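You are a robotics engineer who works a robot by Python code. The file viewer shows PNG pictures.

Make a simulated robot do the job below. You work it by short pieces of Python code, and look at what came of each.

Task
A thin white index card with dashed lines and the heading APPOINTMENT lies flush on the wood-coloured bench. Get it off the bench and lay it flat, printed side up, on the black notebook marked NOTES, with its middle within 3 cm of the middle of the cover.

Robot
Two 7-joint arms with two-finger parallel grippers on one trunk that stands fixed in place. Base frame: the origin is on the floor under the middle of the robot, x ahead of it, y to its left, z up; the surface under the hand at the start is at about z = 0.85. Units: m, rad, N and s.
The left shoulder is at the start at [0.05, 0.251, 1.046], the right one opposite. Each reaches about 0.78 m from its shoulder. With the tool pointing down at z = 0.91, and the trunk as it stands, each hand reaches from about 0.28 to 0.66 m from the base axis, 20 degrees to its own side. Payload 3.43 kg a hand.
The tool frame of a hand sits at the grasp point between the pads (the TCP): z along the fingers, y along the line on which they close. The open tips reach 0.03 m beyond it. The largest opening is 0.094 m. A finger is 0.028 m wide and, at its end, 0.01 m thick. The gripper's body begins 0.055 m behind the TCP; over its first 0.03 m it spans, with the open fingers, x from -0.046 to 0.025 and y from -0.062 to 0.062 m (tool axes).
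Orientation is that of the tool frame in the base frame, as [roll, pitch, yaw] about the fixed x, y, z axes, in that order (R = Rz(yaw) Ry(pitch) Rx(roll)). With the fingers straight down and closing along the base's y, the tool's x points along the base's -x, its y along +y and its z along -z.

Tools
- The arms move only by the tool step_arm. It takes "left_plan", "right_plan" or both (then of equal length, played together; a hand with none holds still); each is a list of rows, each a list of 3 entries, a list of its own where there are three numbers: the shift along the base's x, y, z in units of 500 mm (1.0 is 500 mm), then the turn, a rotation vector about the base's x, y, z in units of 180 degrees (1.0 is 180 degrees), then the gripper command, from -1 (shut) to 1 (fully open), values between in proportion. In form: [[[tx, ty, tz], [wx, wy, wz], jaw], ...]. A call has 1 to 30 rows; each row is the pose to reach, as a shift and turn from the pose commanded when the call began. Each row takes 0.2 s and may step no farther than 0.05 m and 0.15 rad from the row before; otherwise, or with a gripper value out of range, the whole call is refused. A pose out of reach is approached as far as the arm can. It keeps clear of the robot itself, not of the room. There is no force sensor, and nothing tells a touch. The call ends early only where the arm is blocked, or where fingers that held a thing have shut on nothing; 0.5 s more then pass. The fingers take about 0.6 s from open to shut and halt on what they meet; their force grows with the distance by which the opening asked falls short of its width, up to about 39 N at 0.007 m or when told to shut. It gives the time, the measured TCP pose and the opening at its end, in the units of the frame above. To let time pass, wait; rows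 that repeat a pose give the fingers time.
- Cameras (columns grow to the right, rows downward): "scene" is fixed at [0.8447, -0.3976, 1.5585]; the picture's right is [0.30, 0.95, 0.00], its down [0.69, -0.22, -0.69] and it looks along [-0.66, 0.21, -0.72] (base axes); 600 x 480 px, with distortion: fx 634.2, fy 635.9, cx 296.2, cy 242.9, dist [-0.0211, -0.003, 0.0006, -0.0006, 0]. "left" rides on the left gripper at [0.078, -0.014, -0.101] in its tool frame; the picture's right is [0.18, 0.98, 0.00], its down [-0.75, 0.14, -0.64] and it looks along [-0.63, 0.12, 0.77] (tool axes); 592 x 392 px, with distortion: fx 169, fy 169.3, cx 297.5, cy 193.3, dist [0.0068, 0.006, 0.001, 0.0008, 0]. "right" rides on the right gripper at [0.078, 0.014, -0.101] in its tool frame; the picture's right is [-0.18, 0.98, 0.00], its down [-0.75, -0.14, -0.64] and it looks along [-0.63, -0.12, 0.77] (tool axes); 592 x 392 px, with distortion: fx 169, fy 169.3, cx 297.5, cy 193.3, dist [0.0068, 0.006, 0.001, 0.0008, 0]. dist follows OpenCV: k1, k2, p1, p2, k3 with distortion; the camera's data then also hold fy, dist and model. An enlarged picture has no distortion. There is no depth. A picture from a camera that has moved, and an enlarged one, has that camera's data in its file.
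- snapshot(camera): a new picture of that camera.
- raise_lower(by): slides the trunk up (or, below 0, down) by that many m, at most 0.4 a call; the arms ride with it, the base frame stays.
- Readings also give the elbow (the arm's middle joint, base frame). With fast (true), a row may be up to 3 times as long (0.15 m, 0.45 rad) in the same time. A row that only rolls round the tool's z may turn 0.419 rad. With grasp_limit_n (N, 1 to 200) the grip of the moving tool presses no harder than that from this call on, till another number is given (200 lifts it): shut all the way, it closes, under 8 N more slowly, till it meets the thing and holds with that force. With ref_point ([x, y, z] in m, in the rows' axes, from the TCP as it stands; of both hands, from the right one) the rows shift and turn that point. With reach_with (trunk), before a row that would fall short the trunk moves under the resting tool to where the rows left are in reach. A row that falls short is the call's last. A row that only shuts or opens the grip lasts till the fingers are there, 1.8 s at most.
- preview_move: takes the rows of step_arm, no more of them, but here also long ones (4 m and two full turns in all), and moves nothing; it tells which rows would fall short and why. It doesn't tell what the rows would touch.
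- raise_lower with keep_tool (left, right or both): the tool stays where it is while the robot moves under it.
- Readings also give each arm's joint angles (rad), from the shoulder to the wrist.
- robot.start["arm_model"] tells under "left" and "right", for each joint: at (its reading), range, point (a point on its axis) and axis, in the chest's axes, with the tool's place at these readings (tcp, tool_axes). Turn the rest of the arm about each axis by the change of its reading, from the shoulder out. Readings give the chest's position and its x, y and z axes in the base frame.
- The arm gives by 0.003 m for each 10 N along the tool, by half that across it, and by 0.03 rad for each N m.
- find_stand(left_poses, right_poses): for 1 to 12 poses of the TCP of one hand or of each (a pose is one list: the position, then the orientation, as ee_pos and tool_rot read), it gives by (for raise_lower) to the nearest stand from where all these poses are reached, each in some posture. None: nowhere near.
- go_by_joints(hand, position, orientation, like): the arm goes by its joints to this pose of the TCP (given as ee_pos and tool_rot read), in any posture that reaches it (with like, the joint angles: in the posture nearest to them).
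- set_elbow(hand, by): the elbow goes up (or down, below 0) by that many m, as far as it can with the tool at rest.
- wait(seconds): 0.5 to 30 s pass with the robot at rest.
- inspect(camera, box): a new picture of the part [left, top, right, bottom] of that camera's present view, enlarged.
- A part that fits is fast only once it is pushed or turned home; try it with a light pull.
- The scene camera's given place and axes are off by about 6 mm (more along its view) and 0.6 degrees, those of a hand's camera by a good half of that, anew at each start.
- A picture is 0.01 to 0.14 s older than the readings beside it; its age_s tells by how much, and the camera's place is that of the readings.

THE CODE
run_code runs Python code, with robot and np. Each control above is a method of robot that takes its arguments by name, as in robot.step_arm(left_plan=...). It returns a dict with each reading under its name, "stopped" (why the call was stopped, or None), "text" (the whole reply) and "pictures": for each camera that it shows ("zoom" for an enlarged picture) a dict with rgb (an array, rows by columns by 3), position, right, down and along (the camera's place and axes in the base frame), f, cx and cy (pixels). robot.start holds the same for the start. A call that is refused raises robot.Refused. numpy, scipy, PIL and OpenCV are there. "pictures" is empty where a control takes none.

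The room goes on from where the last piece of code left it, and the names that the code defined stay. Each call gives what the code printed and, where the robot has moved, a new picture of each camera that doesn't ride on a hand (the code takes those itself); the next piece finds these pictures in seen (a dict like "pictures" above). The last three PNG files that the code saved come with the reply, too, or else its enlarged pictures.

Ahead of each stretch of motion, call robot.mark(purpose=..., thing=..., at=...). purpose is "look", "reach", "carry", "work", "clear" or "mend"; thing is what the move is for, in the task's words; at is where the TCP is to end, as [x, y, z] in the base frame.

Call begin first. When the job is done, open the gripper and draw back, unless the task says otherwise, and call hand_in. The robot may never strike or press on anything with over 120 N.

Request:
begin()

```text
The code runs in /workdir/runs/start0.
clock: 0.0
left_ee_pos: [0.4038, -0.0061, 1.1197]
left_tool_rot: [3.141, -0.001, -3.139]
left_opening: 0.0937
left_joint angles: [2.126, 0.042, -1.435, 1.169, 2.046, -1.909, 1.251]
left_elbow: [0.3015, 0.2458, 1.2058]
right_ee_pos: [0.2844, -0.3496, 1.0542]
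right_tool_rot: [3.142, -0.001, 3.14]
right_opening: 0.094
right_joint angles: [0.089, 2.019, 0.433, 2.117, -0.909, 1.738, -2.457]
right_elbow: [0.0558, -0.5162, 1.185]
trunk travel left (down, up): [-0.261, 0.17]
chest position: [0.0002, -0.0006, 1.0468]
chest axes: [[1.0, 0.0, 0.0], [0.0, 1.0, 0.0], [0.0, 0.0, 1.0]]
at 0 s; pictures: scene
```

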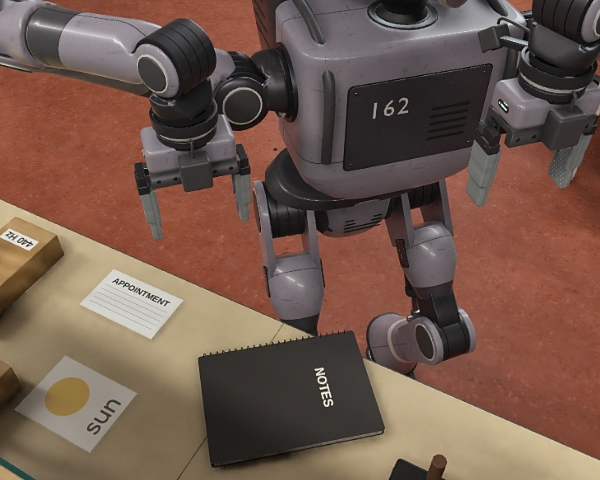

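```python
from PIL import Image
import json
print({k:v for k,v in robot.start.items() if k not in ('pictures','text')})
pics={}
for c in ['scene','left','right']:
    r=robot.snapshot(camera=c)
    p=r['pictures'][c]; pics[c]=p
    print(c,{k:v for k,v in p.items() if k!='rgb'})
    im=Image.fromarray(p['rgb']); im=im.resize((im.width*2,im.height*2),Image.LANCZOS); im.save(c+'.png')
```

```text
{'stopped': None, 'clock': 0.0, 'left_ee_pos': [0.4038, -0.0061, 1.1197], 'left_tool_rot': [3.141, -0.001, -3.139], 'left_opening': 0.0937, 'left_joint angles': [2.126, 0.042, -1.435, 1.169, 2.046, -1.909, 1.251], 'left_elbow': [0.3015, 0.2458, 1.2058], 'right_ee_pos': [0.2844, -0.3496, 1.0542], 'right_tool_rot': [3.142, -0.001, 3.14], 'right_opening': 0.094, 'right_joint angles': [0.089, 2.019, 0.433, 2.117, -0.909, 1.738, -2.457], 'right_elbow': [0.0558, -0.5162, 1.185], 'trunk travel left (down, up)': [-0.261, 0.17], 'chest position': [0.0002, -0.0006, 1.0468], 'chest axes': [[1.0, 0.0, 0.0], [0.0, 1.0, 0.0], [0.0, 0.0, 1.0]], 'arm_model': {'left': {'at': [2.12581, 0.04206, -1.43396, 1.16989, 2.04518, -1.90922, 1.25053], 'range': [[-1.15192, 2.96706], [-0.40143, 2.56563], [-2.56563, 2.56563], [0.03491, 2.51327], [-2.86234, 2.86234], [-2.00713, 2.00713], [-3.00197, 3.00197]], 'point': [[0.05, 0.1867, 0.0], [0.05, 0.2511, 0.0], [0.1258, 0.2549, 0.047], [0.302, 0.2439, 0.1594], [0.3454, 0.1699, 0.1987], [0.4037, -0.0053, 0.2638], [0.4037, -0.0054, 0.2088]], 'axis': [[0.0, -1.0, 0.0], [-0.5269, 0.0, 0.8499], [-0.8491, -0.0421, -0.5265], [0.5269, -0.1363, -0.8389], [-0.2979, 0.8948, -0.3324], [-0.9488, -0.3159, 0.0], [-0.0002, 0.0005, 1.0]], 'slides': [False, False, False, False, False, False, False], 'tcp': [0.4037, -0.0054, 0.0738], 'tool_axes': [[-1.0, -0.0011, -0.0002], [-0.0011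, 1.0, -0.0005], [0.0002, -0.0005, -1.0]]}, 'right': {'at': [0.08901, 2.01917, 0.43302, 2.11656, -0.90862, 1.73765, -2.45812], 'range': [[-1.15192, 2.96706], [-0.40143, 2.56563], [-2.56563, 2.56563], [0.03491, 2.51327], [-2.86234, 2.86234], [-2.00713, 2.00713], [-3.00197, 3.00197]], 'point': [[0.05, -0.1867, 0.0], [0.05, -0.2511, 0.0], [0.0466, -0.3316, 0.0386], [0.0559, -0.5157, 0.1377], [0.1347, -0.4718, 0.1651], [0.2844, -0.3497, 0.1978], [0.2844, -0.3497, 0.1428]], 'axis': [[0.0, -1.0, 0.0], [-0.996, 0.0, -0.089], [-0.0386, -0.9011, 0.4318], [-0.4907, 0.3935, 0.7774], [0.764, 0.6232, 0.1667], [-0.6321, 0.7749, -0.0003], [0.0007, 0.0002, -1.0]], 'slides': [False, False, False, False, False, False, False], 'tcp': [0.2845, -0.3497, 0.0078], 'tool_axes': [[-1.0, -0.0008, -0.0007], [-0.0008, 1.0, 0.0002], [0.0007, 0.0002, -1.0]]}}}
scene {'position': array([ 0.8447, -0.3976,  1.5585]), 'right': array([0.2994, 0.9541, 0.    ]), 'down': array([ 0.6903, -0.2166, -0.6904]), 'along': array([-0.6587,  0.2067, -0.7235]), 'f': 634.2, 'cx': 296.2, 'cy': 242.9, 'fy': 635.9, 'dist': array([-0.0211, -0.003 ,  0.0006, -0.0006,  0.    ]), 'model': 'radial', 'age_s': 0.111}
left {'position': array([ 0.3267, -0.0201,  1.2197]), 'right': array([-1.849e-01,  9.828e-01, -5.000e-04]), 'down': array([0.7534, 0.1421, 0.6421]), 'along': array([ 0.631 ,  0.1183, -0.7666]), 'f': 169.0, 'cx': 297.5, 'cy': 193.3, 'fy': 169.3, 'dist': array([0.0068, 0.006 , 0.001 , 0.0008, 0.    ]), 'model': 'radial', 'age_s': 0.089}
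right {'position': array([ 0.2072, -0.335 ,  1.1556]), 'right': array([ 1.831e-01,  9.831e-01, -3.000e-04]), 'down': array([ 0.7528, -0.1399,  0.6431]), 'along': array([ 0.6323, -0.118 , -0.7658]), 'f': 169.0, 'cx': 297.5, 'cy': 193.3, 'fy': 169.3, 'dist': array([0.0068, 0.006 , 0.001 , 0.0008, 0.    ]), 'model': 'radial', 'age_s': 0.118}
at 0 s; pictures: scene.png, left.png, right.png
```

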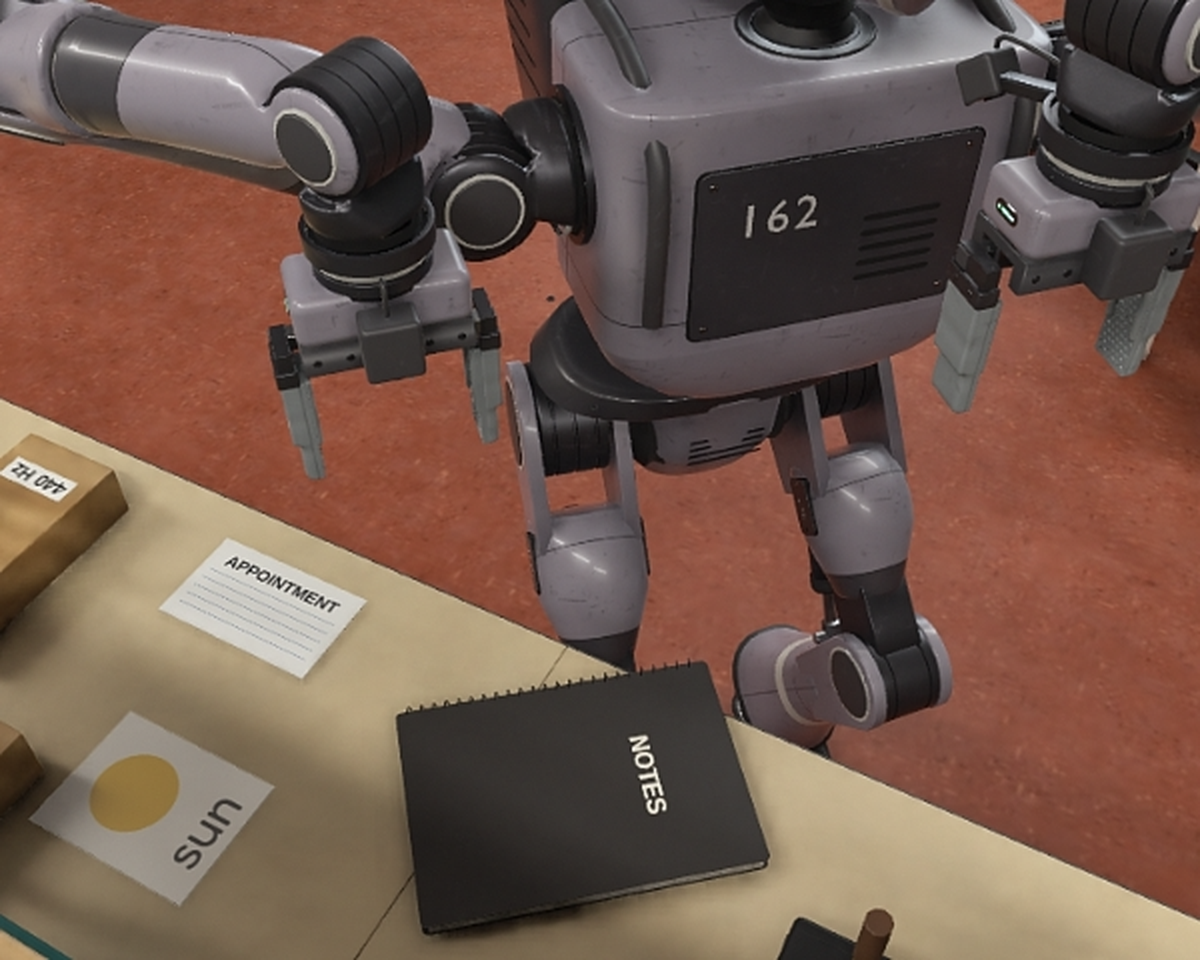

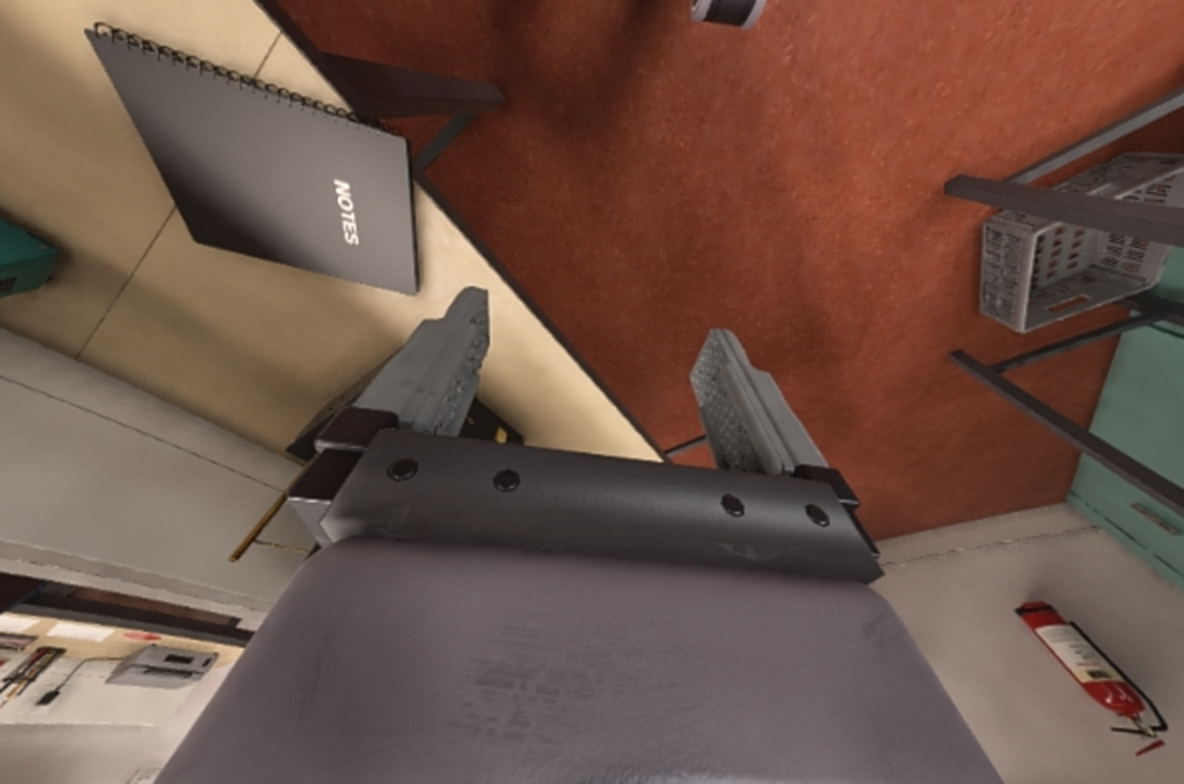

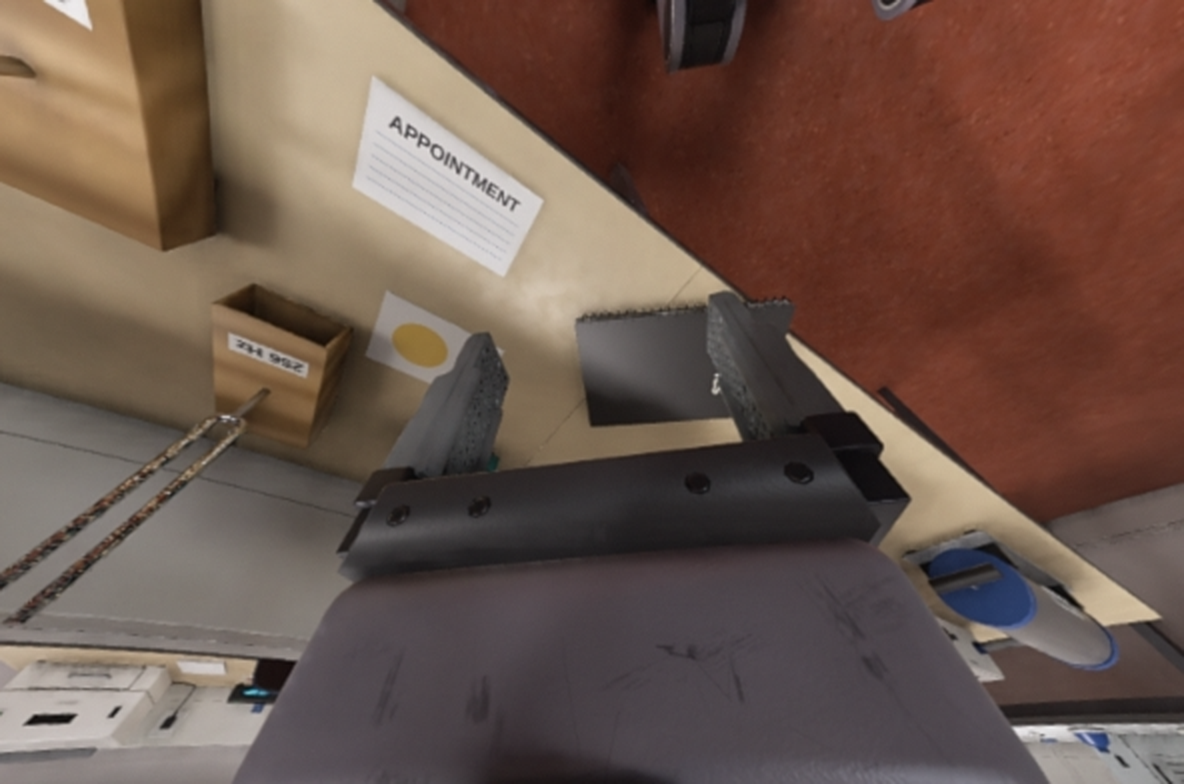

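```python
import cv2
from scipy.spatial.transform import Rotation as Rot
def ray(p,u,v):
    fy=p.get('fy',p['f'])
    K=np.array([[p['f'],0,p['cx']],[0,fy,p['cy']],[0,0,1.]])
    d=np.array(p.get('dist',np.zeros(5)),float)
    x,y=cv2.undistortPoints(np.array([[[u,v]]],float),K,d)[0,0]
    r=x*np.array(p['right'])+y*np.array(p['down'])+np.array(p['along'])
    return np.array(p['position']),r/np.linalg.norm(r)
def onz(p,u,v,z):
    o,r=ray(p,u,v); return o+r*(z-o[2])/r[2]
def proj(p,X):
    X=np.atleast_2d(X)-np.array(p['position'])
    M=np.array([p['right'],p['down'],p['along']]).T
    c=np.linalg.solve(M,X.T).T
    fy=p.get('fy',p['f'])
    K=np.array([[p['f'],0,p['cx']],[0,fy,p['cy']],[0,0,1.]])
    d=np.array(p.get('dist',np.zeros(5)),float)
    return cv2.projectPoints(c.reshape(-1,1,3),np.zeros(3),np.zeros(3),K,d)[0][:,0]
def tri(rs):
    A=np.zeros((3,3));b=np.zeros(3)
    for o,r in rs:
        P=np.eye(3)-np.outer(r,r);A+=P;b+=P@o
    X=np.linalg.solve(A,b)
    return X,[float(np.linalg.norm(np.cross(X-o,r))) for o,r in rs]
def zoom(cam,box,name):
    r=robot.inspect(camera=cam,box=box); p=r['pictures']['zoom']
    Image.fromarray(p['rgb']).save(name+'.png'); print(name,p['rgb'].shape,{k:v for k,v in p.items() if k!='rgb'}); return p
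np.set_printoptions(precision=4,suppress=True)
zs=zoom('scene',[60,230,220,358],'zs')
zr=zoom('right',[160,10,310,160],'zr')
zn=zoom('scene',[180,300,405,480],'zn')
```

```text
zs (479, 600, 3) {'position': array([ 0.8447, -0.3976,  1.5585]), 'right': array([0.2994, 0.9541, 0.    ]), 'down': array([ 0.6903, -0.2166, -0.6904]), 'along': array([-0.6587,  0.2067, -0.7235]), 'f': 2369.0, 'cx': 884.7, 'cy': 48.4, 'age_s': 0.111}
zr (393, 592, 3) {'position': array([ 0.2072, -0.335 ,  1.1556]), 'right': array([ 0.1831,  0.9831, -0.0003]), 'down': array([ 0.7528, -0.1399,  0.6431]), 'along': array([ 0.6323, -0.118 , -0.7658]), 'f': 449.6, 'cx': 461.2, 'cy': 480.7, 'age_s': 0.118}
zn (479, 600, 3) {'position': array([ 0.8447, -0.3976,  1.5585]), 'right': array([0.2994, 0.9541, 0.    ]), 'down': array([ 0.6903, -0.2166, -0.6904]), 'along': array([-0.6587,  0.2067, -0.7235]), 'f': 1684.6, 'cx': 309.6, 'cy': -151.5, 'age_s': 0.111}
at 0 s; pictures: zs.png, zr.png, zn.png
```

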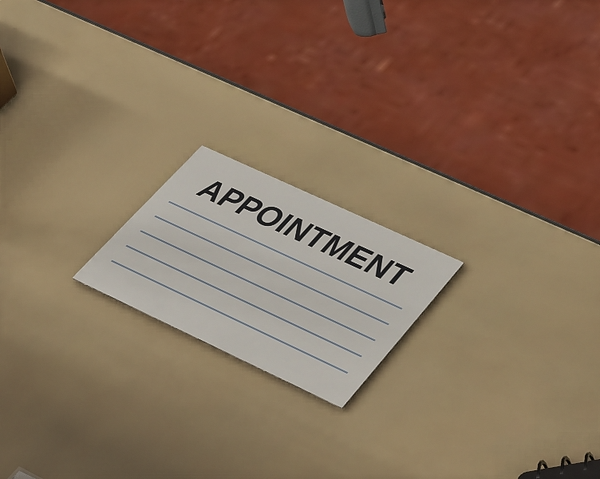

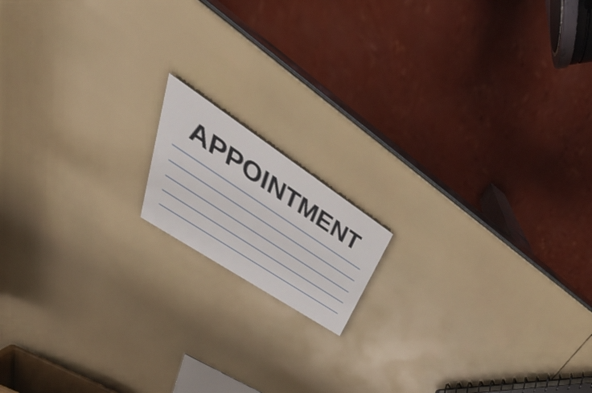

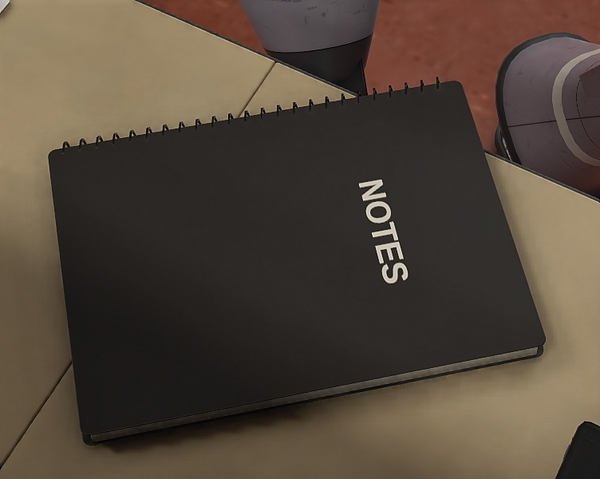

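```python
cs=[(202,145.5),(464,262),(343,407.5),(73.5,279)]
cr=[(169.5,73),(393,233.5),(339.5,336),(141,216.5)]
for a,b in zip(cs,cr):
    print(tri([ray(zs,*a),ray(zr,*b)]), onz(zs,*a,.85), onz(zr,*b,.85))
for p,c in((zs,cs),(zr,cr)):
    P=np.array([onz(p,*a,.85) for a in c]); print([np.linalg.norm(P[i]-P[(i+1)%4]) for i in range(4)],P.mean(0))
print('edge scene',[onz(zs,*a,.85) for a in [(38,0),(599,245)]], [onz(pics['scene'],*a,.85) for a in [(0,200),(599,471)]])
print('edge right',[onz(zr,*a,.85) for a in [(199,0),(591,311)]], [onz(pics['right'],*a,.85) for a in [(579,309)]])
print('edge left',[onz(pics['left'],*a,.85) for a in [(127.5,0),(331,230)]])
nb=[(48,151),(460,80),(546,343),(82,435)]
nl=[(42,15),(204,68.5),(208.5,147),(97,121)]
nr=[(287.5,160),(397,151),None,(295,213)]
for a,b,c in zip(nb,nl,nr):
    print(tri([ray(zn,*a),ray(pics['left'],*b)]), onz(zn,*a,.862), onz(pics['left'],*b,.862), onz(pics['right'],*c,.862) if c else None)
```

```text
(array([ 0.1706, -0.4726,  0.8539]), [0.003057818852314882, 0.003057818852314979]) [ 0.1693 -0.4703  0.85  ] [ 0.1689 -0.4775  0.85  ]
(array([ 0.2594, -0.3841,  0.8515]), [0.0025608785081790092, 0.0025608785081790964]) [ 0.2589 -0.3816  0.85  ] [ 0.2592 -0.3869  0.85  ]
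(array([ 0.3135, -0.4378,  0.8533]), [0.0025731954087406567, 0.002573195408740835]) [ 0.3121 -0.4355  0.85  ] [ 0.3142 -0.4415  0.85  ]
(array([ 0.224 , -0.5259,  0.854 ]), [0.0029429618916877397, 0.0029429618916876087]) [ 0.2228 -0.524   0.85  ] [ 0.2231 -0.5317  0.85  ]
[np.float64(0.12610132362009888), np.float64(0.07571299370987541), np.float64(0.1257363940254452), np.float64(0.07585164992561681)] [ 0.2408 -0.4529  0.85  ]
[np.float64(0.1279480585532839), np.float64(0.07744619153770048), np.float64(0.12813164064010873), np.float64(0.07665254789167962)] [ 0.2413 -0.4594  0.85  ]
edge scene [array([ 0.0659, -0.5273,  0.85  ]), array([ 0.2662, -0.3308,  0.85  ])] [array([-0.0411, -0.6343,  0.85  ]), array([0.6517, 0.0305, 0.85  ])]
edge right [array([ 0.1485, -0.4489,  0.85  ]), array([ 0.3287, -0.2688,  0.85  ])] [array([1.4001, 0.7939, 0.85  ])]
edge left [array([ 0.3218, -0.2689,  0.85  ]), array([0.7728, 0.1822, 0.85  ])]
(array([ 0.3653, -0.3818,  0.8607]), [0.0007612216628704712, 0.0007612216628703033]) [ 0.367  -0.3815  0.862 ] [ 0.3647 -0.3813  0.862 ] [ 0.3629 -0.3839  0.862 ]
(array([ 0.3813, -0.1736,  0.855 ]), [0.0020495170567110302, 0.0020495170567111105]) [ 0.3876 -0.1745  0.862 ] [ 0.379  -0.1723  0.862 ] [ 0.3822 -0.1787  0.862 ]
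(array([ 0.5295, -0.1883,  0.8553]), [0.001296277930635974, 0.0012962779306358407]) [ 0.5333 -0.1893  0.862 ] [ 0.5251 -0.1863  0.862 ] None
(array([ 0.5114, -0.3963,  0.8596]), [0.0007209554017392734, 0.0007209554017394716]) [ 0.5132 -0.3959  0.862 ] [ 0.5098 -0.3945  0.862 ] [ 0.5119 -0.3982  0.862 ]
at 0 s; pictures: none, as the robot has not moved
```

```python
S,Rr,L=pics['scene'],pics['right'],pics['left']
z1=zoom('right',[0,0,200,132],'z1')
z2=zoom('scene',[0,200,100,280],'z2')
z3=zoom('left',[110,0,290,120],'z3')
e=np.array([1,1,0])/2**.5; n=np.array([-1,1,0])/2**.5; up=np.array([0,0,1.])
print('440 box bottom',onz(Rr,108,117,.85),onz(S,64,254,.85),onz(S,0,317,.85))
print('440 top',[ (z,onz(Rr,82,124,z)) for z in (.88,.89,.9)], onz(Rr,16,36,.89))
print('256 box',onz(Rr,176,164,.85),onz(Rr,127,142,.85),onz(Rr,163,173,.9),onz(Rr,133,196,.9))
print('sun',[onz(S,*a,.85) for a in[(66,355),(137,394),(90,453),(15,410)]])
def Rtool(yaw_deg,pitch_deg,ysign):
    a=np.radians(yaw_deg);p=np.radians(pitch_deg)
    h=np.array([np.cos(a),np.sin(a),0]); z=h*np.cos(p)-up*np.sin(p); y=ysign*(up*np.cos(p)+h*np.sin(p)); x=np.cross(y,z)
    return np.array([x,y,z]).T
def rpy(R): return Rot.from_matrix(R).as_euler('xyz').tolist()
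for yaw in (-90,-70,-45,-20,0):
  for ys in (1,-1):
    R=Rtool(yaw,0,ys); P=np.array([.19,-.407,.85])+n*.015-R[:,2]*.02
    r=robot.find_stand(right_poses=[list(P)+rpy(R)])
    print(yaw,ys,r['text'])
```

```text
z1 (393, 592, 3) {'position': array([ 0.2072, -0.335 ,  1.1556]), 'right': array([ 0.1831,  0.9831, -0.0003]), 'down': array([ 0.7528, -0.1399,  0.6431]), 'along': array([ 0.6323, -0.118 , -0.7658]), 'f': 505.9, 'cx': 857.6, 'cy': 565.8, 'age_s': 0.118}
z2 (479, 600, 3) {'position': array([ 0.8447, -0.3976,  1.5585]), 'right': array([0.2994, 0.9541, 0.    ]), 'down': array([ 0.6903, -0.2166, -0.6904]), 'along': array([-0.6587,  0.2067, -0.7235]), 'f': 3769.9, 'cx': 1768.1, 'cy': 257.1, 'age_s': 0.111}
z3 (393, 592, 3) {'position': array([ 0.3267, -0.0201,  1.2197]), 'right': array([-0.1849,  0.9828, -0.0005]), 'down': array([0.7534, 0.1421, 0.6421]), 'along': array([ 0.631 ,  0.1183, -0.7666]), 'f': 562.0, 'cx': 615.0, 'cy': 632.2, 'age_s': 0.089}
440 box bottom [ 0.2353 -0.6662  0.85  ] [ 0.116  -0.5394  0.85  ] [ 0.2118 -0.632   0.85  ]
440 top [(0.88, array([ 0.235 , -0.6811,  0.88  ])), (0.89, array([ 0.234 , -0.6686,  0.89  ])), (0.9, array([ 0.233, -0.656,  0.9  ]))] [ 0.1463 -0.6403  0.89  ]
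256 box [ 0.3365 -0.6132  0.85  ] [ 0.2784 -0.6718  0.85  ] [ 0.3276 -0.6019  0.9   ] [ 0.3651 -0.6962  0.9   ]
sun [array([ 0.3036, -0.5474,  0.85  ]), array([ 0.3901, -0.4652,  0.85  ]), array([ 0.4523, -0.5288,  0.85  ]), array([ 0.3676, -0.6131,  0.85  ])]
-90 1 by: None
-90 -1 by: None
-70 1 by: None
-70 -1 by: None
-45 1 by: 0.1
-45 -1 by: 0.1
-20 1 by: 0.0
-20 -1 by: 0.1
0 1 by: 0.0
0 -1 by: 0.0
at 0 s; pictures: scene, z1.png, z2.png, z3.png
```

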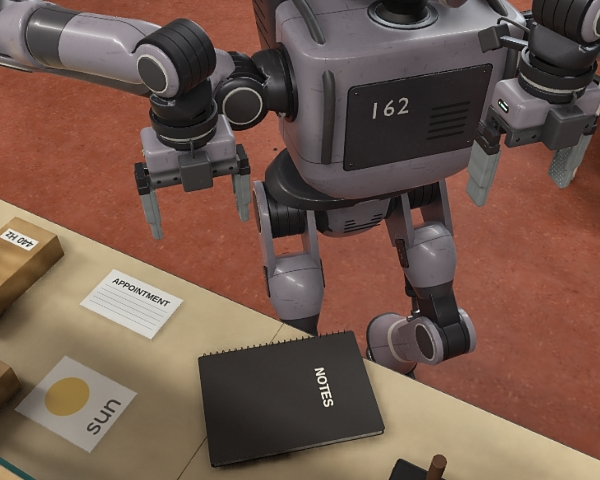

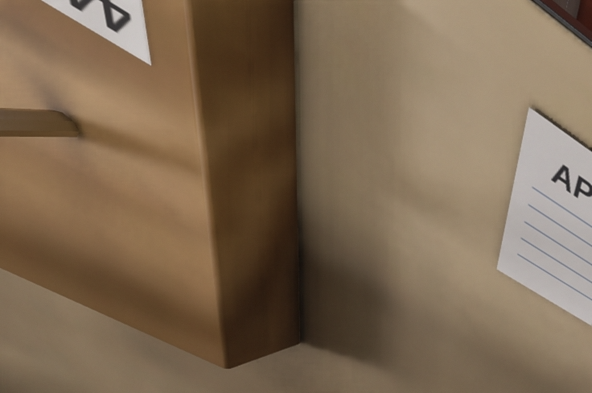

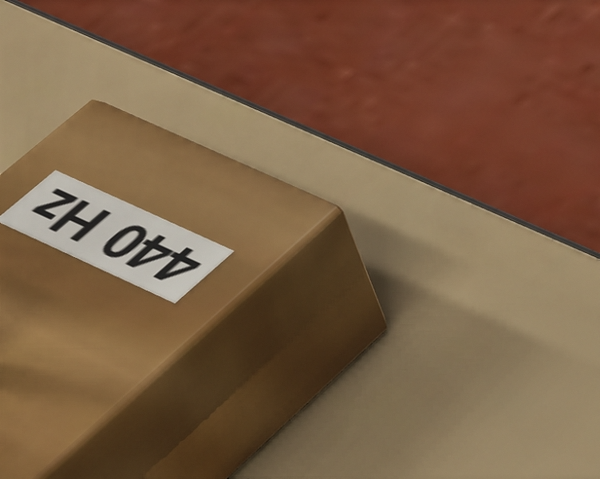

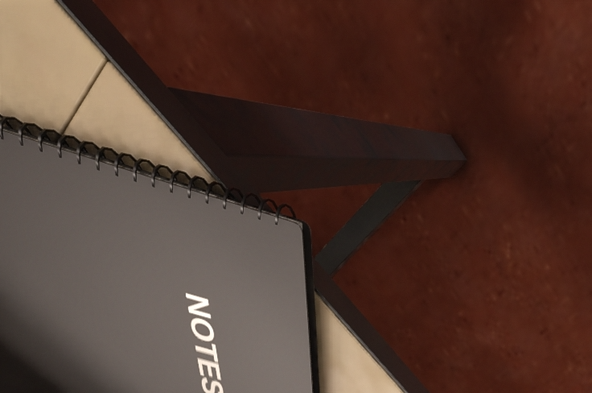

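```python
M=robot.start['arm_model']['right']
q0=np.array(M['at']);rng=np.array(M['range']);PT=np.array(M['point']);AX=np.array(M['axis']);AX/=np.linalg.norm(AX,axis=1)[:,None]
T0=np.array(M['tcp']);R0=Rot.from_matrix(np.array(M['tool_axes']).T).as_matrix()
def fk(q,h):
    R=np.eye(3);t=np.array([0,0,h]);pts=[];axs=[]
    for i in range(7):
        pts.append(R@PT[i]+t);axs.append(R@AX[i])
        Ri=Rot.from_rotvec(AX[i]*(q[i]-q0[i])).as_matrix()
        t=R@(PT[i]-Ri@PT[i])+t;R=R@Ri
    return R@T0+t,R@R0,np.array(pts),np.array(axs)
def ik(q,P,R,h,it=60,ns=0.0):
    q=q.copy()
    for _ in range(it):
        p,r,pts,axs=fk(q,h)
        err=np.r_[P-p,.2*Rot.from_matrix(R@r.T).as_rotvec()]
        J=np.vstack([np.cross(axs,p-pts).T,.2*axs.T])
        Ji=J.T@np.linalg.inv(J@J.T+1e-5*np.eye(6))
        u=(q-rng.mean(1))/(rng[:,1]-rng[:,0])*2
        dq=Ji@err+(np.eye(7)-Ji@J)@(-ns*u**3)
        q=np.clip(q+dq*min(1,.3/np.abs(dq).max()),rng[:,0],rng[:,1])
    return q,np.linalg.norm(err)
def sim(wps,h,ns):
    q=q0.copy();p,r,_,_=fk(q,h)
    for name,P,R in wps:
        rv=Rot.from_matrix(R@r.T).as_rotvec();mx=0
        for s in np.linspace(0,1,16)[1:]:
            q,er=ik(q,p+(P-p)*s,Rot.from_rotvec(rv*s).as_matrix()@r,h,10,ns);mx=max(mx,er)
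        p,r=P,R; f=fk(q,h)
        print('  ',name,np.round(q,2),'err %.4f'%mx,'elbow',np.round(f[2][3],3),'wrist',np.round(f[2][5],3))
C=np.array([.241,-.457,.85]); NB=np.array([.447,-.285,.86])
for ys in (-1,1):
  for dh in (.1,.16):
    print(ys,dh)
    wps=[('press',C-n*.018+up*.03,Rtool(-45,90,ys)),('slid',C+n*.043+up*.03,Rtool(-45,90,ys)),('pre',C+n*.16,Rtool(-45,0,ys)),('grasp',C+n*.107,Rtool(-45,0,ys)),('lift',C+n*.107+up*.06,Rtool(-45,0,ys)),('place',NB+n*.045+up*.04,Rtool(-45,30,ys))]
    sim(wps,1.0468+dh,.03)
```

```text
-1 0.1
   press [-1.15  1.22  0.99  2.17 -1.79  1.47 -3.  ] err 0.1263 elbow [-0.024 -0.537  1.102] wrist [ 0.256 -0.471  1.077]
   slid [-1.15  1.09  0.99  2.39 -1.86  1.51 -3.  ] err 0.1253 elbow [-0.058 -0.523  1.087] wrist [ 0.216 -0.43   1.082]
   pre [ 0.97 -0.36 -2.57  2.28 -1.49  2.01 -0.35] err 0.3336 elbow [ 0.268 -0.136  0.979] wrist [-0.011 -0.079  0.934]
   grasp [ 1.11 -0.21 -2.57  2.35 -1.71  2.01 -0.45] err 0.2037 elbow [ 0.301 -0.177  1.003] wrist [ 0.031 -0.101  0.933]
   lift [ 1.18 -0.3  -2.57  2.51 -1.56  2.01 -0.28] err 0.2022 elbow [ 0.305 -0.154  1.025] wrist [ 0.023 -0.122  0.972]
   place [ 1.88  0.26 -2.51  2.15 -2.24  1.68 -1.88] err 0.1701 elbow [ 0.332 -0.316  1.219] wrist [ 0.299 -0.137  0.995]
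-1 0.16
   press [-1.15  1.29  0.78  2.08 -1.87  1.24 -3.  ] err 0.1231 elbow [-0.006 -0.541  1.166] wrist [ 0.261 -0.473  1.082]
   slid [-1.15  1.16  0.77  2.3  -1.99  1.28 -3.  ] err 0.1219 elbow [-0.041 -0.53   1.151] wrist [ 0.224 -0.432  1.09 ]
   pre [ 0.89 -0.26 -2.57  2.05 -1.68  2.01 -0.55] err 0.2693 elbow [ 0.26  -0.165  1.014] wrist [ 0.004 -0.055  0.936]
   grasp [ 1.   -0.09 -2.57  2.11 -1.93  2.01 -0.66] err 0.2177 elbow [ 0.289 -0.214  1.032] wrist [ 0.052 -0.086  0.928]
   lift [ 1.11 -0.21 -2.57  2.35 -1.71  2.01 -0.45] err 0.2173 elbow [ 0.301 -0.177  1.063] wrist [ 0.031 -0.101  0.992]
   place [ 1.67  0.25 -2.52  2.02 -2.37  1.7  -1.86] err 0.1942 elbow [ 0.341 -0.314  1.219] wrist [ 0.299 -0.137  0.995]
1 0.1
   press [ 0.29  1.97 -0.87  2.17 -1.54  0.91 -0.42] err 0.0000 elbow [ 0.034 -0.532  1.247] wrist [ 0.254 -0.47   1.07 ]
   slid [ 0.3   2.06 -0.96  2.4  -1.69  0.82 -0.22] err 0.0000 elbow [ 0.025 -0.522  1.269] wrist [ 0.211 -0.427  1.07 ]
   pre [ 0.98 -0.36 -2.57  2.28 -1.49  2.01  2.79] err 0.2558 elbow [ 0.268 -0.135  0.979] wrist [-0.012 -0.079  0.935]
   grasp [ 1.11 -0.21 -2.57  2.35 -1.71  2.01  2.69] err 0.2037 elbow [ 0.301 -0.178  1.002] wrist [ 0.031 -0.101  0.932]
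   lift [ 1.18 -0.3  -2.57  2.51 -1.56  2.01  2.86] err 0.2022 elbow [ 0.305 -0.154  1.025] wrist [ 0.023 -0.122  0.972]
   place [ 1.83  0.31 -2.46  2.15 -2.28  1.73  1.22] err 0.1701 elbow [ 0.331 -0.33   1.207] wrist [ 0.299 -0.137  0.995]
1 0.16
   press [ 0.2   1.8  -0.91  2.09 -1.72  0.85 -0.34] err 0.0000 elbow [ 0.051 -0.544  1.262] wrist [ 0.254 -0.47   1.07 ]
   slid [ 0.16  1.87 -0.99  2.31 -1.93  0.78 -0.08] err 0.0000 elbow [ 0.049 -0.54   1.281] wrist [ 0.211 -0.427  1.07 ]
   pre [ 0.89 -0.26 -2.57  2.05 -1.69  2.01  2.59] err 0.2159 elbow [ 0.26  -0.165  1.013] wrist [ 0.004 -0.055  0.936]
   grasp [ 0.99 -0.08 -2.57  2.11 -1.93  2.01  2.48] err 0.2175 elbow [ 0.289 -0.216  1.032] wrist [ 0.053 -0.086  0.927]
   lift [ 1.11 -0.21 -2.57  2.35 -1.72  2.01  2.69] err 0.2172 elbow [ 0.301 -0.178  1.062] wrist [ 0.031 -0.101  0.992]
   place [ 1.63  0.3  -2.47  2.02 -2.42  1.74  1.23] err 0.1942 elbow [ 0.338 -0.328  1.208] wrist [ 0.299 -0.137  0.995]
at 0 s; pictures: none, as the robot has not moved
```

```python
P0=np.array(robot.start['right_ee_pos']);Rs=Rot.from_euler('xyz',robot.start['right_tool_rot']).as_matrix()
def row(P,R,j,Pb,Rb): return [((P-Pb)/.5).tolist(),(Rot.from_matrix(R@Rb.T).as_rotvec()/np.pi).tolist(),float(j)]
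for ys in (-1,1):
  for dh in (.1,.15):
    wps=[('press',C-n*.018+up*.03,Rtool(-45,90,ys)),('slid',C+n*.043+up*.03,Rtool(-45,90,ys)),('mid',C+n*.12+up*.05,Rtool(-45,50,ys)),('pre',C+n*.15,Rtool(-45,0,ys)),('grasp',C+n*.107,Rtool(-45,0,ys)),('lift',C+n*.107+up*.06,Rtool(-45,0,ys)),('place',NB+n*.045+up*.04,Rtool(-45,30,ys))]
    r=robot.preview_move(right_plan=[row(P-up*dh,R,0,P0,Rs) for _,P,R in wps]); print(ys,dh,r['text'])
z1=zoom('scene',[120,140,270,260],'z1')
z2=zoom('scene',[450,100,600,220],'z2')
z3=zoom('right',[190,120,430,250],'z3')
```

```text
-1 0.1 right hand would fall short: row 1, 2, 3, 4, 5, 6, 7 (row 1: joint 6, 7 at its end (1 is at the shoulder); short by 0.134 m and 0.349 rad; another posture of the arm reaches the last pose; with reach_with the robot looks for a place from which the rows are in reach)
-1 0.15 right hand would fall short: row 1, 2, 3, 4, 5, 6, 7 (row 1: joint 7 at its end (1 is at the shoulder); short by 0.167 m and 0.367 rad; another posture of the arm reaches the last pose; with reach_with the robot looks for a place from which the rows are in reach)
1 0.1 right hand would fall short: row 3, 4, 5, 6, 7 (row 3: joint 4 at its end (1 is at the shoulder); short by 0.068 m and 0.733 rad; another posture of the arm reaches the last pose; with reach_with the robot looks for a place from which the rows are in reach)
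1 0.15 right hand would fall short: row 3, 4, 5, 6, 7 (row 3: joint 4 at its end (1 is at the shoulder); short by 0.058 m and 0.646 rad; another posture of the arm reaches the last pose; with reach_with the robot looks for a place from which the rows are in reach)
z1 (479, 600, 3) {'position': array([ 0.8447, -0.3976,  1.5585]), 'right': array([0.2994, 0.9541, 0.    ]), 'down': array([ 0.6903, -0.2166, -0.6904]), 'along': array([-0.6587,  0.2067, -0.7235]), 'f': 2531.0, 'cx': 704.3, 'cy': 410.6, 'age_s': 0.111}
z2 (479, 600, 3) {'position': array([ 0.8447, -0.3976,  1.5585]), 'right': array([0.2994, 0.9541, 0.    ]), 'down': array([ 0.6903, -0.2166, -0.6904]), 'along': array([-0.6587,  0.2067, -0.7235]), 'f': 2502.4, 'cx': -607.9, 'cy': 567.8, 'age_s': 0.111}
z3 (393, 592, 3) {'position': array([ 0.2072, -0.335 ,  1.1556]), 'right': array([ 0.1831,  0.9831, -0.0003]), 'down': array([ 0.7528, -0.1399,  0.6431]), 'along': array([ 0.6323, -0.118 , -0.7658]), 'f': 419.1, 'cx': 265.9, 'cy': 216.8, 'age_s': 0.118}
at 0 s; pictures: scene, z1.png, z2.png, z3.png
```

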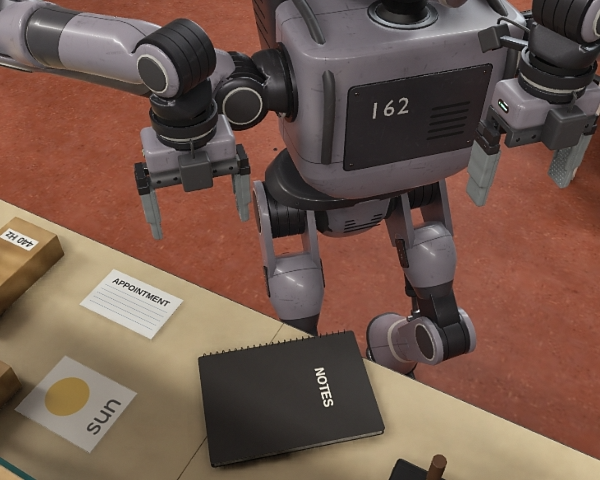

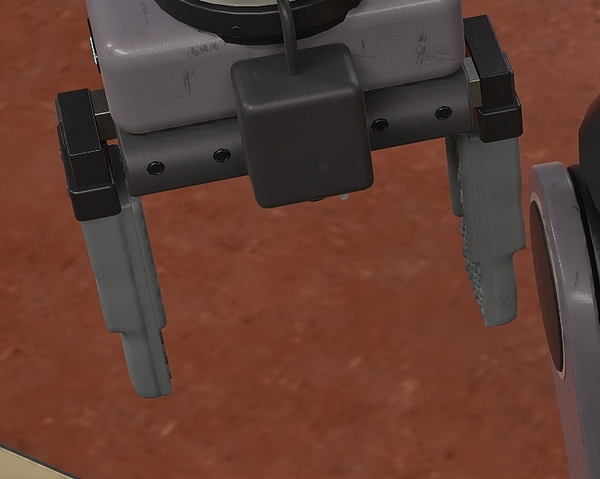

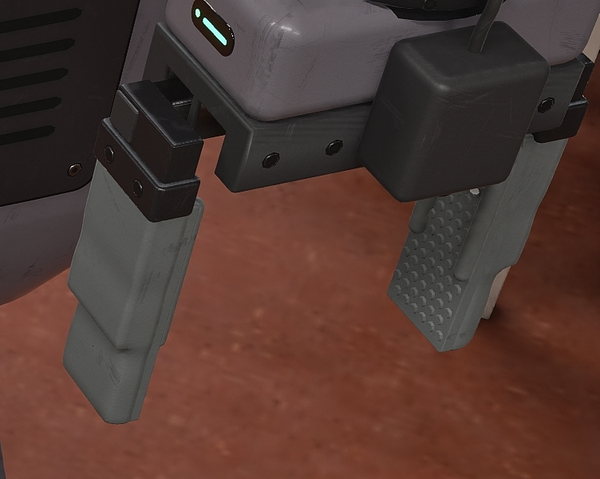

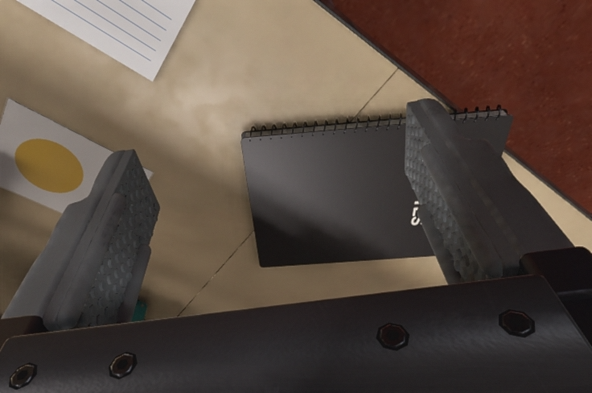

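```python
from scipy.optimize import minimize
def best(P,R,h,seeds):
    out=[]
    for s in seeds:
        q,er=ik(s,P,R,h,40,0.0)
        if er>1e-3: continue
        q,er=ik(q,P,R,h,40,0.15); q,er=ik(q,P,R,h,8,0)
        if er>1e-3: continue
        m=np.minimum(q-rng[:,0],rng[:,1]-q).min()
        if not any(np.abs(q-o[1]).max()<.25 for o in out): out.append((m,q))
    return sorted(out,key=lambda o:-o[0])
rs=np.random.RandomState(0)
seeds=[np.array([-.7,.5,0,1.8,a,b,c]) for a in(-1,1) for b in(-1,1) for c in (-1.5,1.5)]
E0=np.array([.1905,-.4065,.85])
import time;t=time.time()
for yaw in (-45,-30,-15,0):
  for dh in (.08,.16):
    for ys in (1,):
        R=Rtool(yaw,0,ys);P=E0+n*.045-R[:,2]*.03
        for m,q in best(P,R,1.0468+dh,seeds)[:2]:
            f=fk(q,1.0468+dh);print(yaw,dh,ys,'m %.2f'%m,np.round(q,2),np.round(f[2][3],3),np.round(f[2][5],3))
print(time.time()-t)
```

```text
-45 0.08 1 m 0.05 [-1.11  0.53 -0.46  2.27  1.34  1.55  0.45] [-0.175 -0.395  0.994] [ 0.003 -0.219  0.85 ]
-45 0.08 1 m 0.04 [-1.11  0.53 -0.46  2.27 -1.8  -1.55 -2.69] [-0.176 -0.394  0.994] [ 0.003 -0.219  0.85 ]
-45 0.16 1 m 0.21 [-0.94  0.46 -0.49  1.95 -1.77 -1.54 -2.53] [-0.158 -0.375  1.032] [ 0.003 -0.219  0.85 ]
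-45 0.16 1 m 0.10 [-1.05  0.18 -0.24  1.95  1.15  1.25  0.71] [-0.195 -0.3    1.044] [ 0.003 -0.219  0.85 ]
-30 0.08 1 m 0.17 [-0.92  1.02 -0.84  2.25  1.44  1.84  0.56] [-0.075 -0.498  1.015] [-0.032 -0.265  0.85 ]
-30 0.08 1 m 0.15 [-0.89  1.04 -0.88  2.25 -1.69 -1.86 -2.58] [-0.069 -0.5    1.013] [-0.032 -0.265  0.85 ]
-30 0.16 1 m 0.22 [-0.93  0.74 -0.64  1.93 -1.77 -1.59 -2.41] [-0.123 -0.443  1.058] [-0.032 -0.265  0.85 ]
-30 0.16 1 m 0.15 [-1.    0.66 -0.53  1.93  1.31  1.5   0.76] [-0.143 -0.427  1.062] [-0.032 -0.265  0.85 ]
-15 0.08 1 m 0.10 [-0.67  1.27 -1.22  2.19  1.41  1.91  0.7 ] [-0.01 -0.53  1.04] [-0.054 -0.318  0.85 ]
-15 0.08 1 m 0.10 [-0.65  1.28 -1.24  2.19 -1.72 -1.91 -2.44] [-0.008 -0.53   1.04 ] [-0.054 -0.318  0.85 ]
-15 0.16 1 m 0.34 [-0.82  1.   -0.89  1.88 -1.77 -1.67 -2.29] [-0.068 -0.493  1.079] [-0.054 -0.318  0.85 ]
-15 0.16 1 m 0.27 [-0.89  0.97 -0.79  1.88  1.33  1.61  0.87] [-0.081 -0.488  1.082] [-0.054 -0.318  0.85 ]
0 0.16 1 m 0.35 [-0.72  1.16 -1.05  1.81  1.28  1.66  0.98] [-0.031 -0.517  1.099] [-0.061 -0.375  0.85 ]
1.5278222560882568
at 0 s; pictures: none, as the robot has not moved
```

```python
Rp=np.array([n,e,-up]).T; print(np.linalg.det(Rp))
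wps=[('hover',C-n*.015+up*.05,Rp),('press',C-n*.015+up*.03,Rp),('slid',C+n*.05+up*.03,Rp)]
print(robot.preview_move(right_plan=[row(P,R,0,P0,Rs) for _,P,R in wps]))
for ns in (0,.03): sim(wps,1.0468,ns)
for yaw in (-40,-35,-30,-25):
    R=Rtool(yaw,0,1);P=E0+n*.045-R[:,2]*.03;P2=E0+n*.006-R[:,2]*.03
    print(yaw,robot.find_stand(right_poses=[list(P)+rpy(R),list(P2)+rpy(R),list(P+up*.05)+rpy(R)])['text'])
qa,_=ik(q0,wps[-1][1],Rp,1.0468)
R=Rtool(-30,0,1);P=E0+n*.05-R[:,2]*.03
qb,_=ik(np.array([-0.93,0.74,-0.64,1.93,-1.77,-1.59,-2.41]),P,R,1.2068)
print(qa,qb)
for s in np.linspace(0,1,11):
    p,r,pts,_=fk(qa+(qb-qa)*s,1.2068);tip=p+r[:,2]*.03
    print('%.1f'%s,p,'out %.3f'%((tip-E0)@n),'z',r[:,2],'x',r[:,0])
```

```text
0.9999999999999999
{'stopped': None, 'text': 'every row is in reach', 'every row is in reach': '', 'pictures': {}}
   hover [-0.72  1.2   1.08  2.21 -1.61  2.   -2.02] err 0.0281 elbow [-0.003 -0.535  0.972] wrist [ 0.252 -0.468  1.09 ]
   press [-0.75  1.17  1.04  2.22 -1.66  1.94 -2.04] err 0.0000 elbow [-0.01  -0.532  0.967] wrist [ 0.252 -0.468  1.07 ]
   slid [-0.79  1.05  1.13  2.47 -1.6   2.01 -1.9 ] err 0.0004 elbow [-0.038 -0.519  0.949] wrist [ 0.206 -0.422  1.07 ]
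   hover [ 0.67  2.09 -0.79  2.21 -1.27  1.3  -2.11] err 0.0000 elbow [-0.024 -0.516  1.162] wrist [ 0.252 -0.468  1.09 ]
   press [ 0.64  2.08 -0.83  2.22 -1.32  1.23 -2.1 ] err 0.0000 elbow [-0.018 -0.518  1.161] wrist [ 0.252 -0.468  1.07 ]
   slid [ 0.75  2.2  -0.93  2.47 -1.33  1.19 -1.98] err 0.0000 elbow [-0.052 -0.501  1.173] wrist [ 0.206 -0.422  1.07 ]
-40 by: 0.1
-35 by: 0.1
-30 by: 0.1
-25 by: 0.1
[-0.7951  1.0547  1.1283  2.4656 -1.5988  2.0071 -1.8996] [-0.9351  0.7301 -0.6499  1.9276 -1.7804 -1.5971 -2.4068]
0.0 [ 0.2056 -0.4216  1.04  ] out -0.021 z [ 0.  0. -1.] x [-0.7071  0.7071 -0.    ]
0.1 [ 0.248 -0.385  1.003] out -0.024 z [ 0.1542  0.2345 -0.9598] x [-0.7156  0.6964  0.0552]
0.2 [ 0.2842 -0.3535  0.974 ] out -0.027 z [ 0.3179  0.4137 -0.8531] x [-0.6938  0.7148  0.0881]
0.3 [ 0.313  -0.3317  0.9499] out -0.033 z [ 0.4885  0.5106 -0.7076] x [-0.6386  0.7618  0.1088]
0.4 [ 0.3316 -0.3212  0.9276] out -0.042 z [ 0.655   0.5155 -0.5525] x [-0.5469  0.8279  0.124 ]
0.5 [ 0.3373 -0.3209  0.9053] out -0.051 z [ 0.8015  0.4346 -0.4107] x [-0.418   0.8984  0.1349]
0.6 [ 0.3272 -0.3277  0.8831] out -0.054 z [ 0.9119  0.2862 -0.2942] x [-0.2558  0.9568  0.1379]
0.7 [ 0.3001 -0.3379  0.8632] out -0.048 z [ 0.9744  0.095  -0.2037] x [-0.0697  0.9894  0.1278]
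0.8 [ 0.2564 -0.3476  0.8488] out -0.028 z [ 0.9848 -0.1138 -0.1316] x [0.1274 0.9867 0.1006]
0.9 [ 0.1983 -0.3542  0.8435] out 0.005 z [ 0.9458 -0.3177 -0.0671] x [0.3215 0.9452 0.0565]
1.0 [ 0.1292 -0.3561  0.85  ] out 0.050 z [ 0.866 -0.5   -0.   ] x [ 0.5    0.866 -0.   ]
at 0 s; pictures: scene
```

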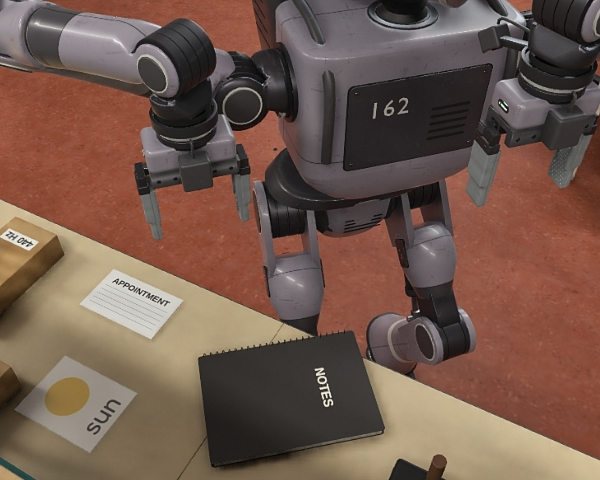

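```python
robot.mark(purpose='reach',thing='index card',at=(C-n*.015+up*.03).tolist())
r=robot.raise_lower(by=.15,keep_tool='right'); print(r['text'])
def state(r):
    return np.array(r['right_ee_pos']),Rot.from_euler('xyz',r['right_tool_rot']).as_matrix(),np.array(r['right_joint angles']),r['chest position'][2]
Pc,Rc,qc,hc=state(r)
print(fk(qc,hc)[0])
print(robot.preview_move(right_plan=[row(P,R,0,Pc,Rc) for _,P,R in wps])['text'])
```

```text
clock: 2.7
left_ee_pos: [0.4035, -0.0052, 1.2681]
left_tool_rot: [3.141, -0.001, -3.139]
left_opening: 0.0937
left_joint angles: [2.124, 0.044, -1.436, 1.173, 2.046, -1.906, 1.251]
left_elbow: [0.3007, 0.2419, 1.3557]
right_ee_pos: [0.2856, -0.3489, 1.0538]
right_tool_rot: [3.142, -0.001, -3.141]
right_opening: 0.094
right_joint angles: [-0.019, 1.744, 0.141, 2.367, -1.363, 1.531, -2.337]
right_elbow: [0.0722, -0.5427, 1.2508]
trunk travel left (down, up): [-0.411, 0.02]
chest position: [-0.0005, -0.0002, 1.1975]
chest axes: [[1.0, 0.0, 0.0], [0.0, 1.0, 0.0], [0.0, 0.0, 1.0]]
[ 0.2843 -0.3496  1.0539]
every row is in reach
at 3 s; pictures: scene
```

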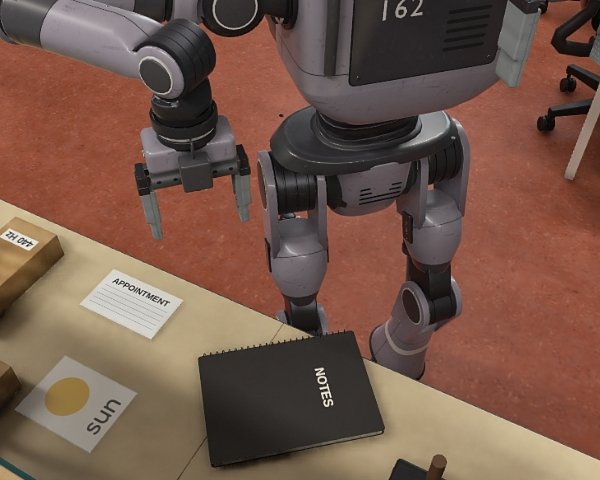

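```python
from scipy.spatial.transform import Slerp
cmd={'P':Pc.copy(),'R':Rc.copy(),'j':1.0}
def jaw(w): return 2*w/.094-1
def seg(Pa,Ra,ja,Pb,Rb,jb,N,ease=True):
    rv=Rot.from_matrix(Rb@Ra.T).as_rotvec();out=[]
    for i in range(1,N+1):
        s=i/N
        if ease: s=.5*s+.5*(3*s*s-2*s**3)
        out.append((Pa+(Pb-Pa)*s,Rot.from_rotvec(rv*s).as_matrix()@Ra,ja+(jb-ja)*s))
    return out
def rows(path): return [row(P,R,j,cmd['P'],cmd['R']) for P,R,j in path]
def to(P,R,j,N,ease=True): return seg(cmd['P'],cmd['R'],cmd['j'],P,R,j,N,ease)
def go(path,**kw):
    global Pc,Rc,qc,hc,last
    r=robot.step_arm(right_plan=rows(path),**kw); last=r
    cmd['P'],cmd['R'],cmd['j']=path[-1][0].copy(),path[-1][1].copy(),path[-1][2]
    Pc,Rc,qc,hc=state(r)
    print('stopped',r['stopped'],'cmd',cmd['P'],'meas',Pc,'d',Pc-cmd['P'],'drot',Rot.from_matrix(Rc@cmd['R'].T).as_rotvec(),'open',r['right_opening'],'q',qc,'elbow',r['right_elbow'],'h',hc)
    return r
view0=(zr,cr,P0,Rs)
robot.mark(purpose='reach',thing='index card',at=(C-n*.015+up*.03).tolist())
r=go(to(C-n*.015+up*.05,Rp,jaw(.045),10))
ph=robot.snapshot(camera='right')['pictures']['right']
Image.fromarray(ph['rgb']).resize((1184,784),Image.LANCZOS).save('right.png')
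zh=zoom('right',[190,80,410,226],'zh')
zs1=zoom('scene',[60,230,220,358],'zs')
```

```text
stopped None cmd [ 0.2516 -0.4676  0.9   ] meas [ 0.2503 -0.4695  0.8986] d [-0.0013 -0.0019 -0.0014] drot [ 0.0025 -0.0025 -0.0012] open 0.0448 q [ 0.253  1.892 -0.911  2.142 -1.637  0.866 -1.948] elbow [0.0414, -0.5362, 1.2771] h 1.1975
zh (393, 592, 3) {'position': array([ 0.2067, -0.4049,  1.0008]), 'right': array([0.8259, 0.5638, 0.0016]), 'down': array([ 0.4314, -0.6337,  0.6421]), 'along': array([ 0.363 , -0.5296, -0.7667]), 'f': 456.0, 'cx': 289.8, 'cy': 304.4, 'age_s': 0.107}
zs (479, 600, 3) {'position': array([ 0.8447, -0.3976,  1.5585]), 'right': array([0.2994, 0.9541, 0.    ]), 'down': array([ 0.6903, -0.2166, -0.6904]), 'along': array([-0.6587,  0.2067, -0.7235]), 'f': 2369.0, 'cx': 884.7, 'cy': 48.4, 'age_s': 0.1}
at 5 s; pictures: scene, right.png, zh.png, zs.png
```

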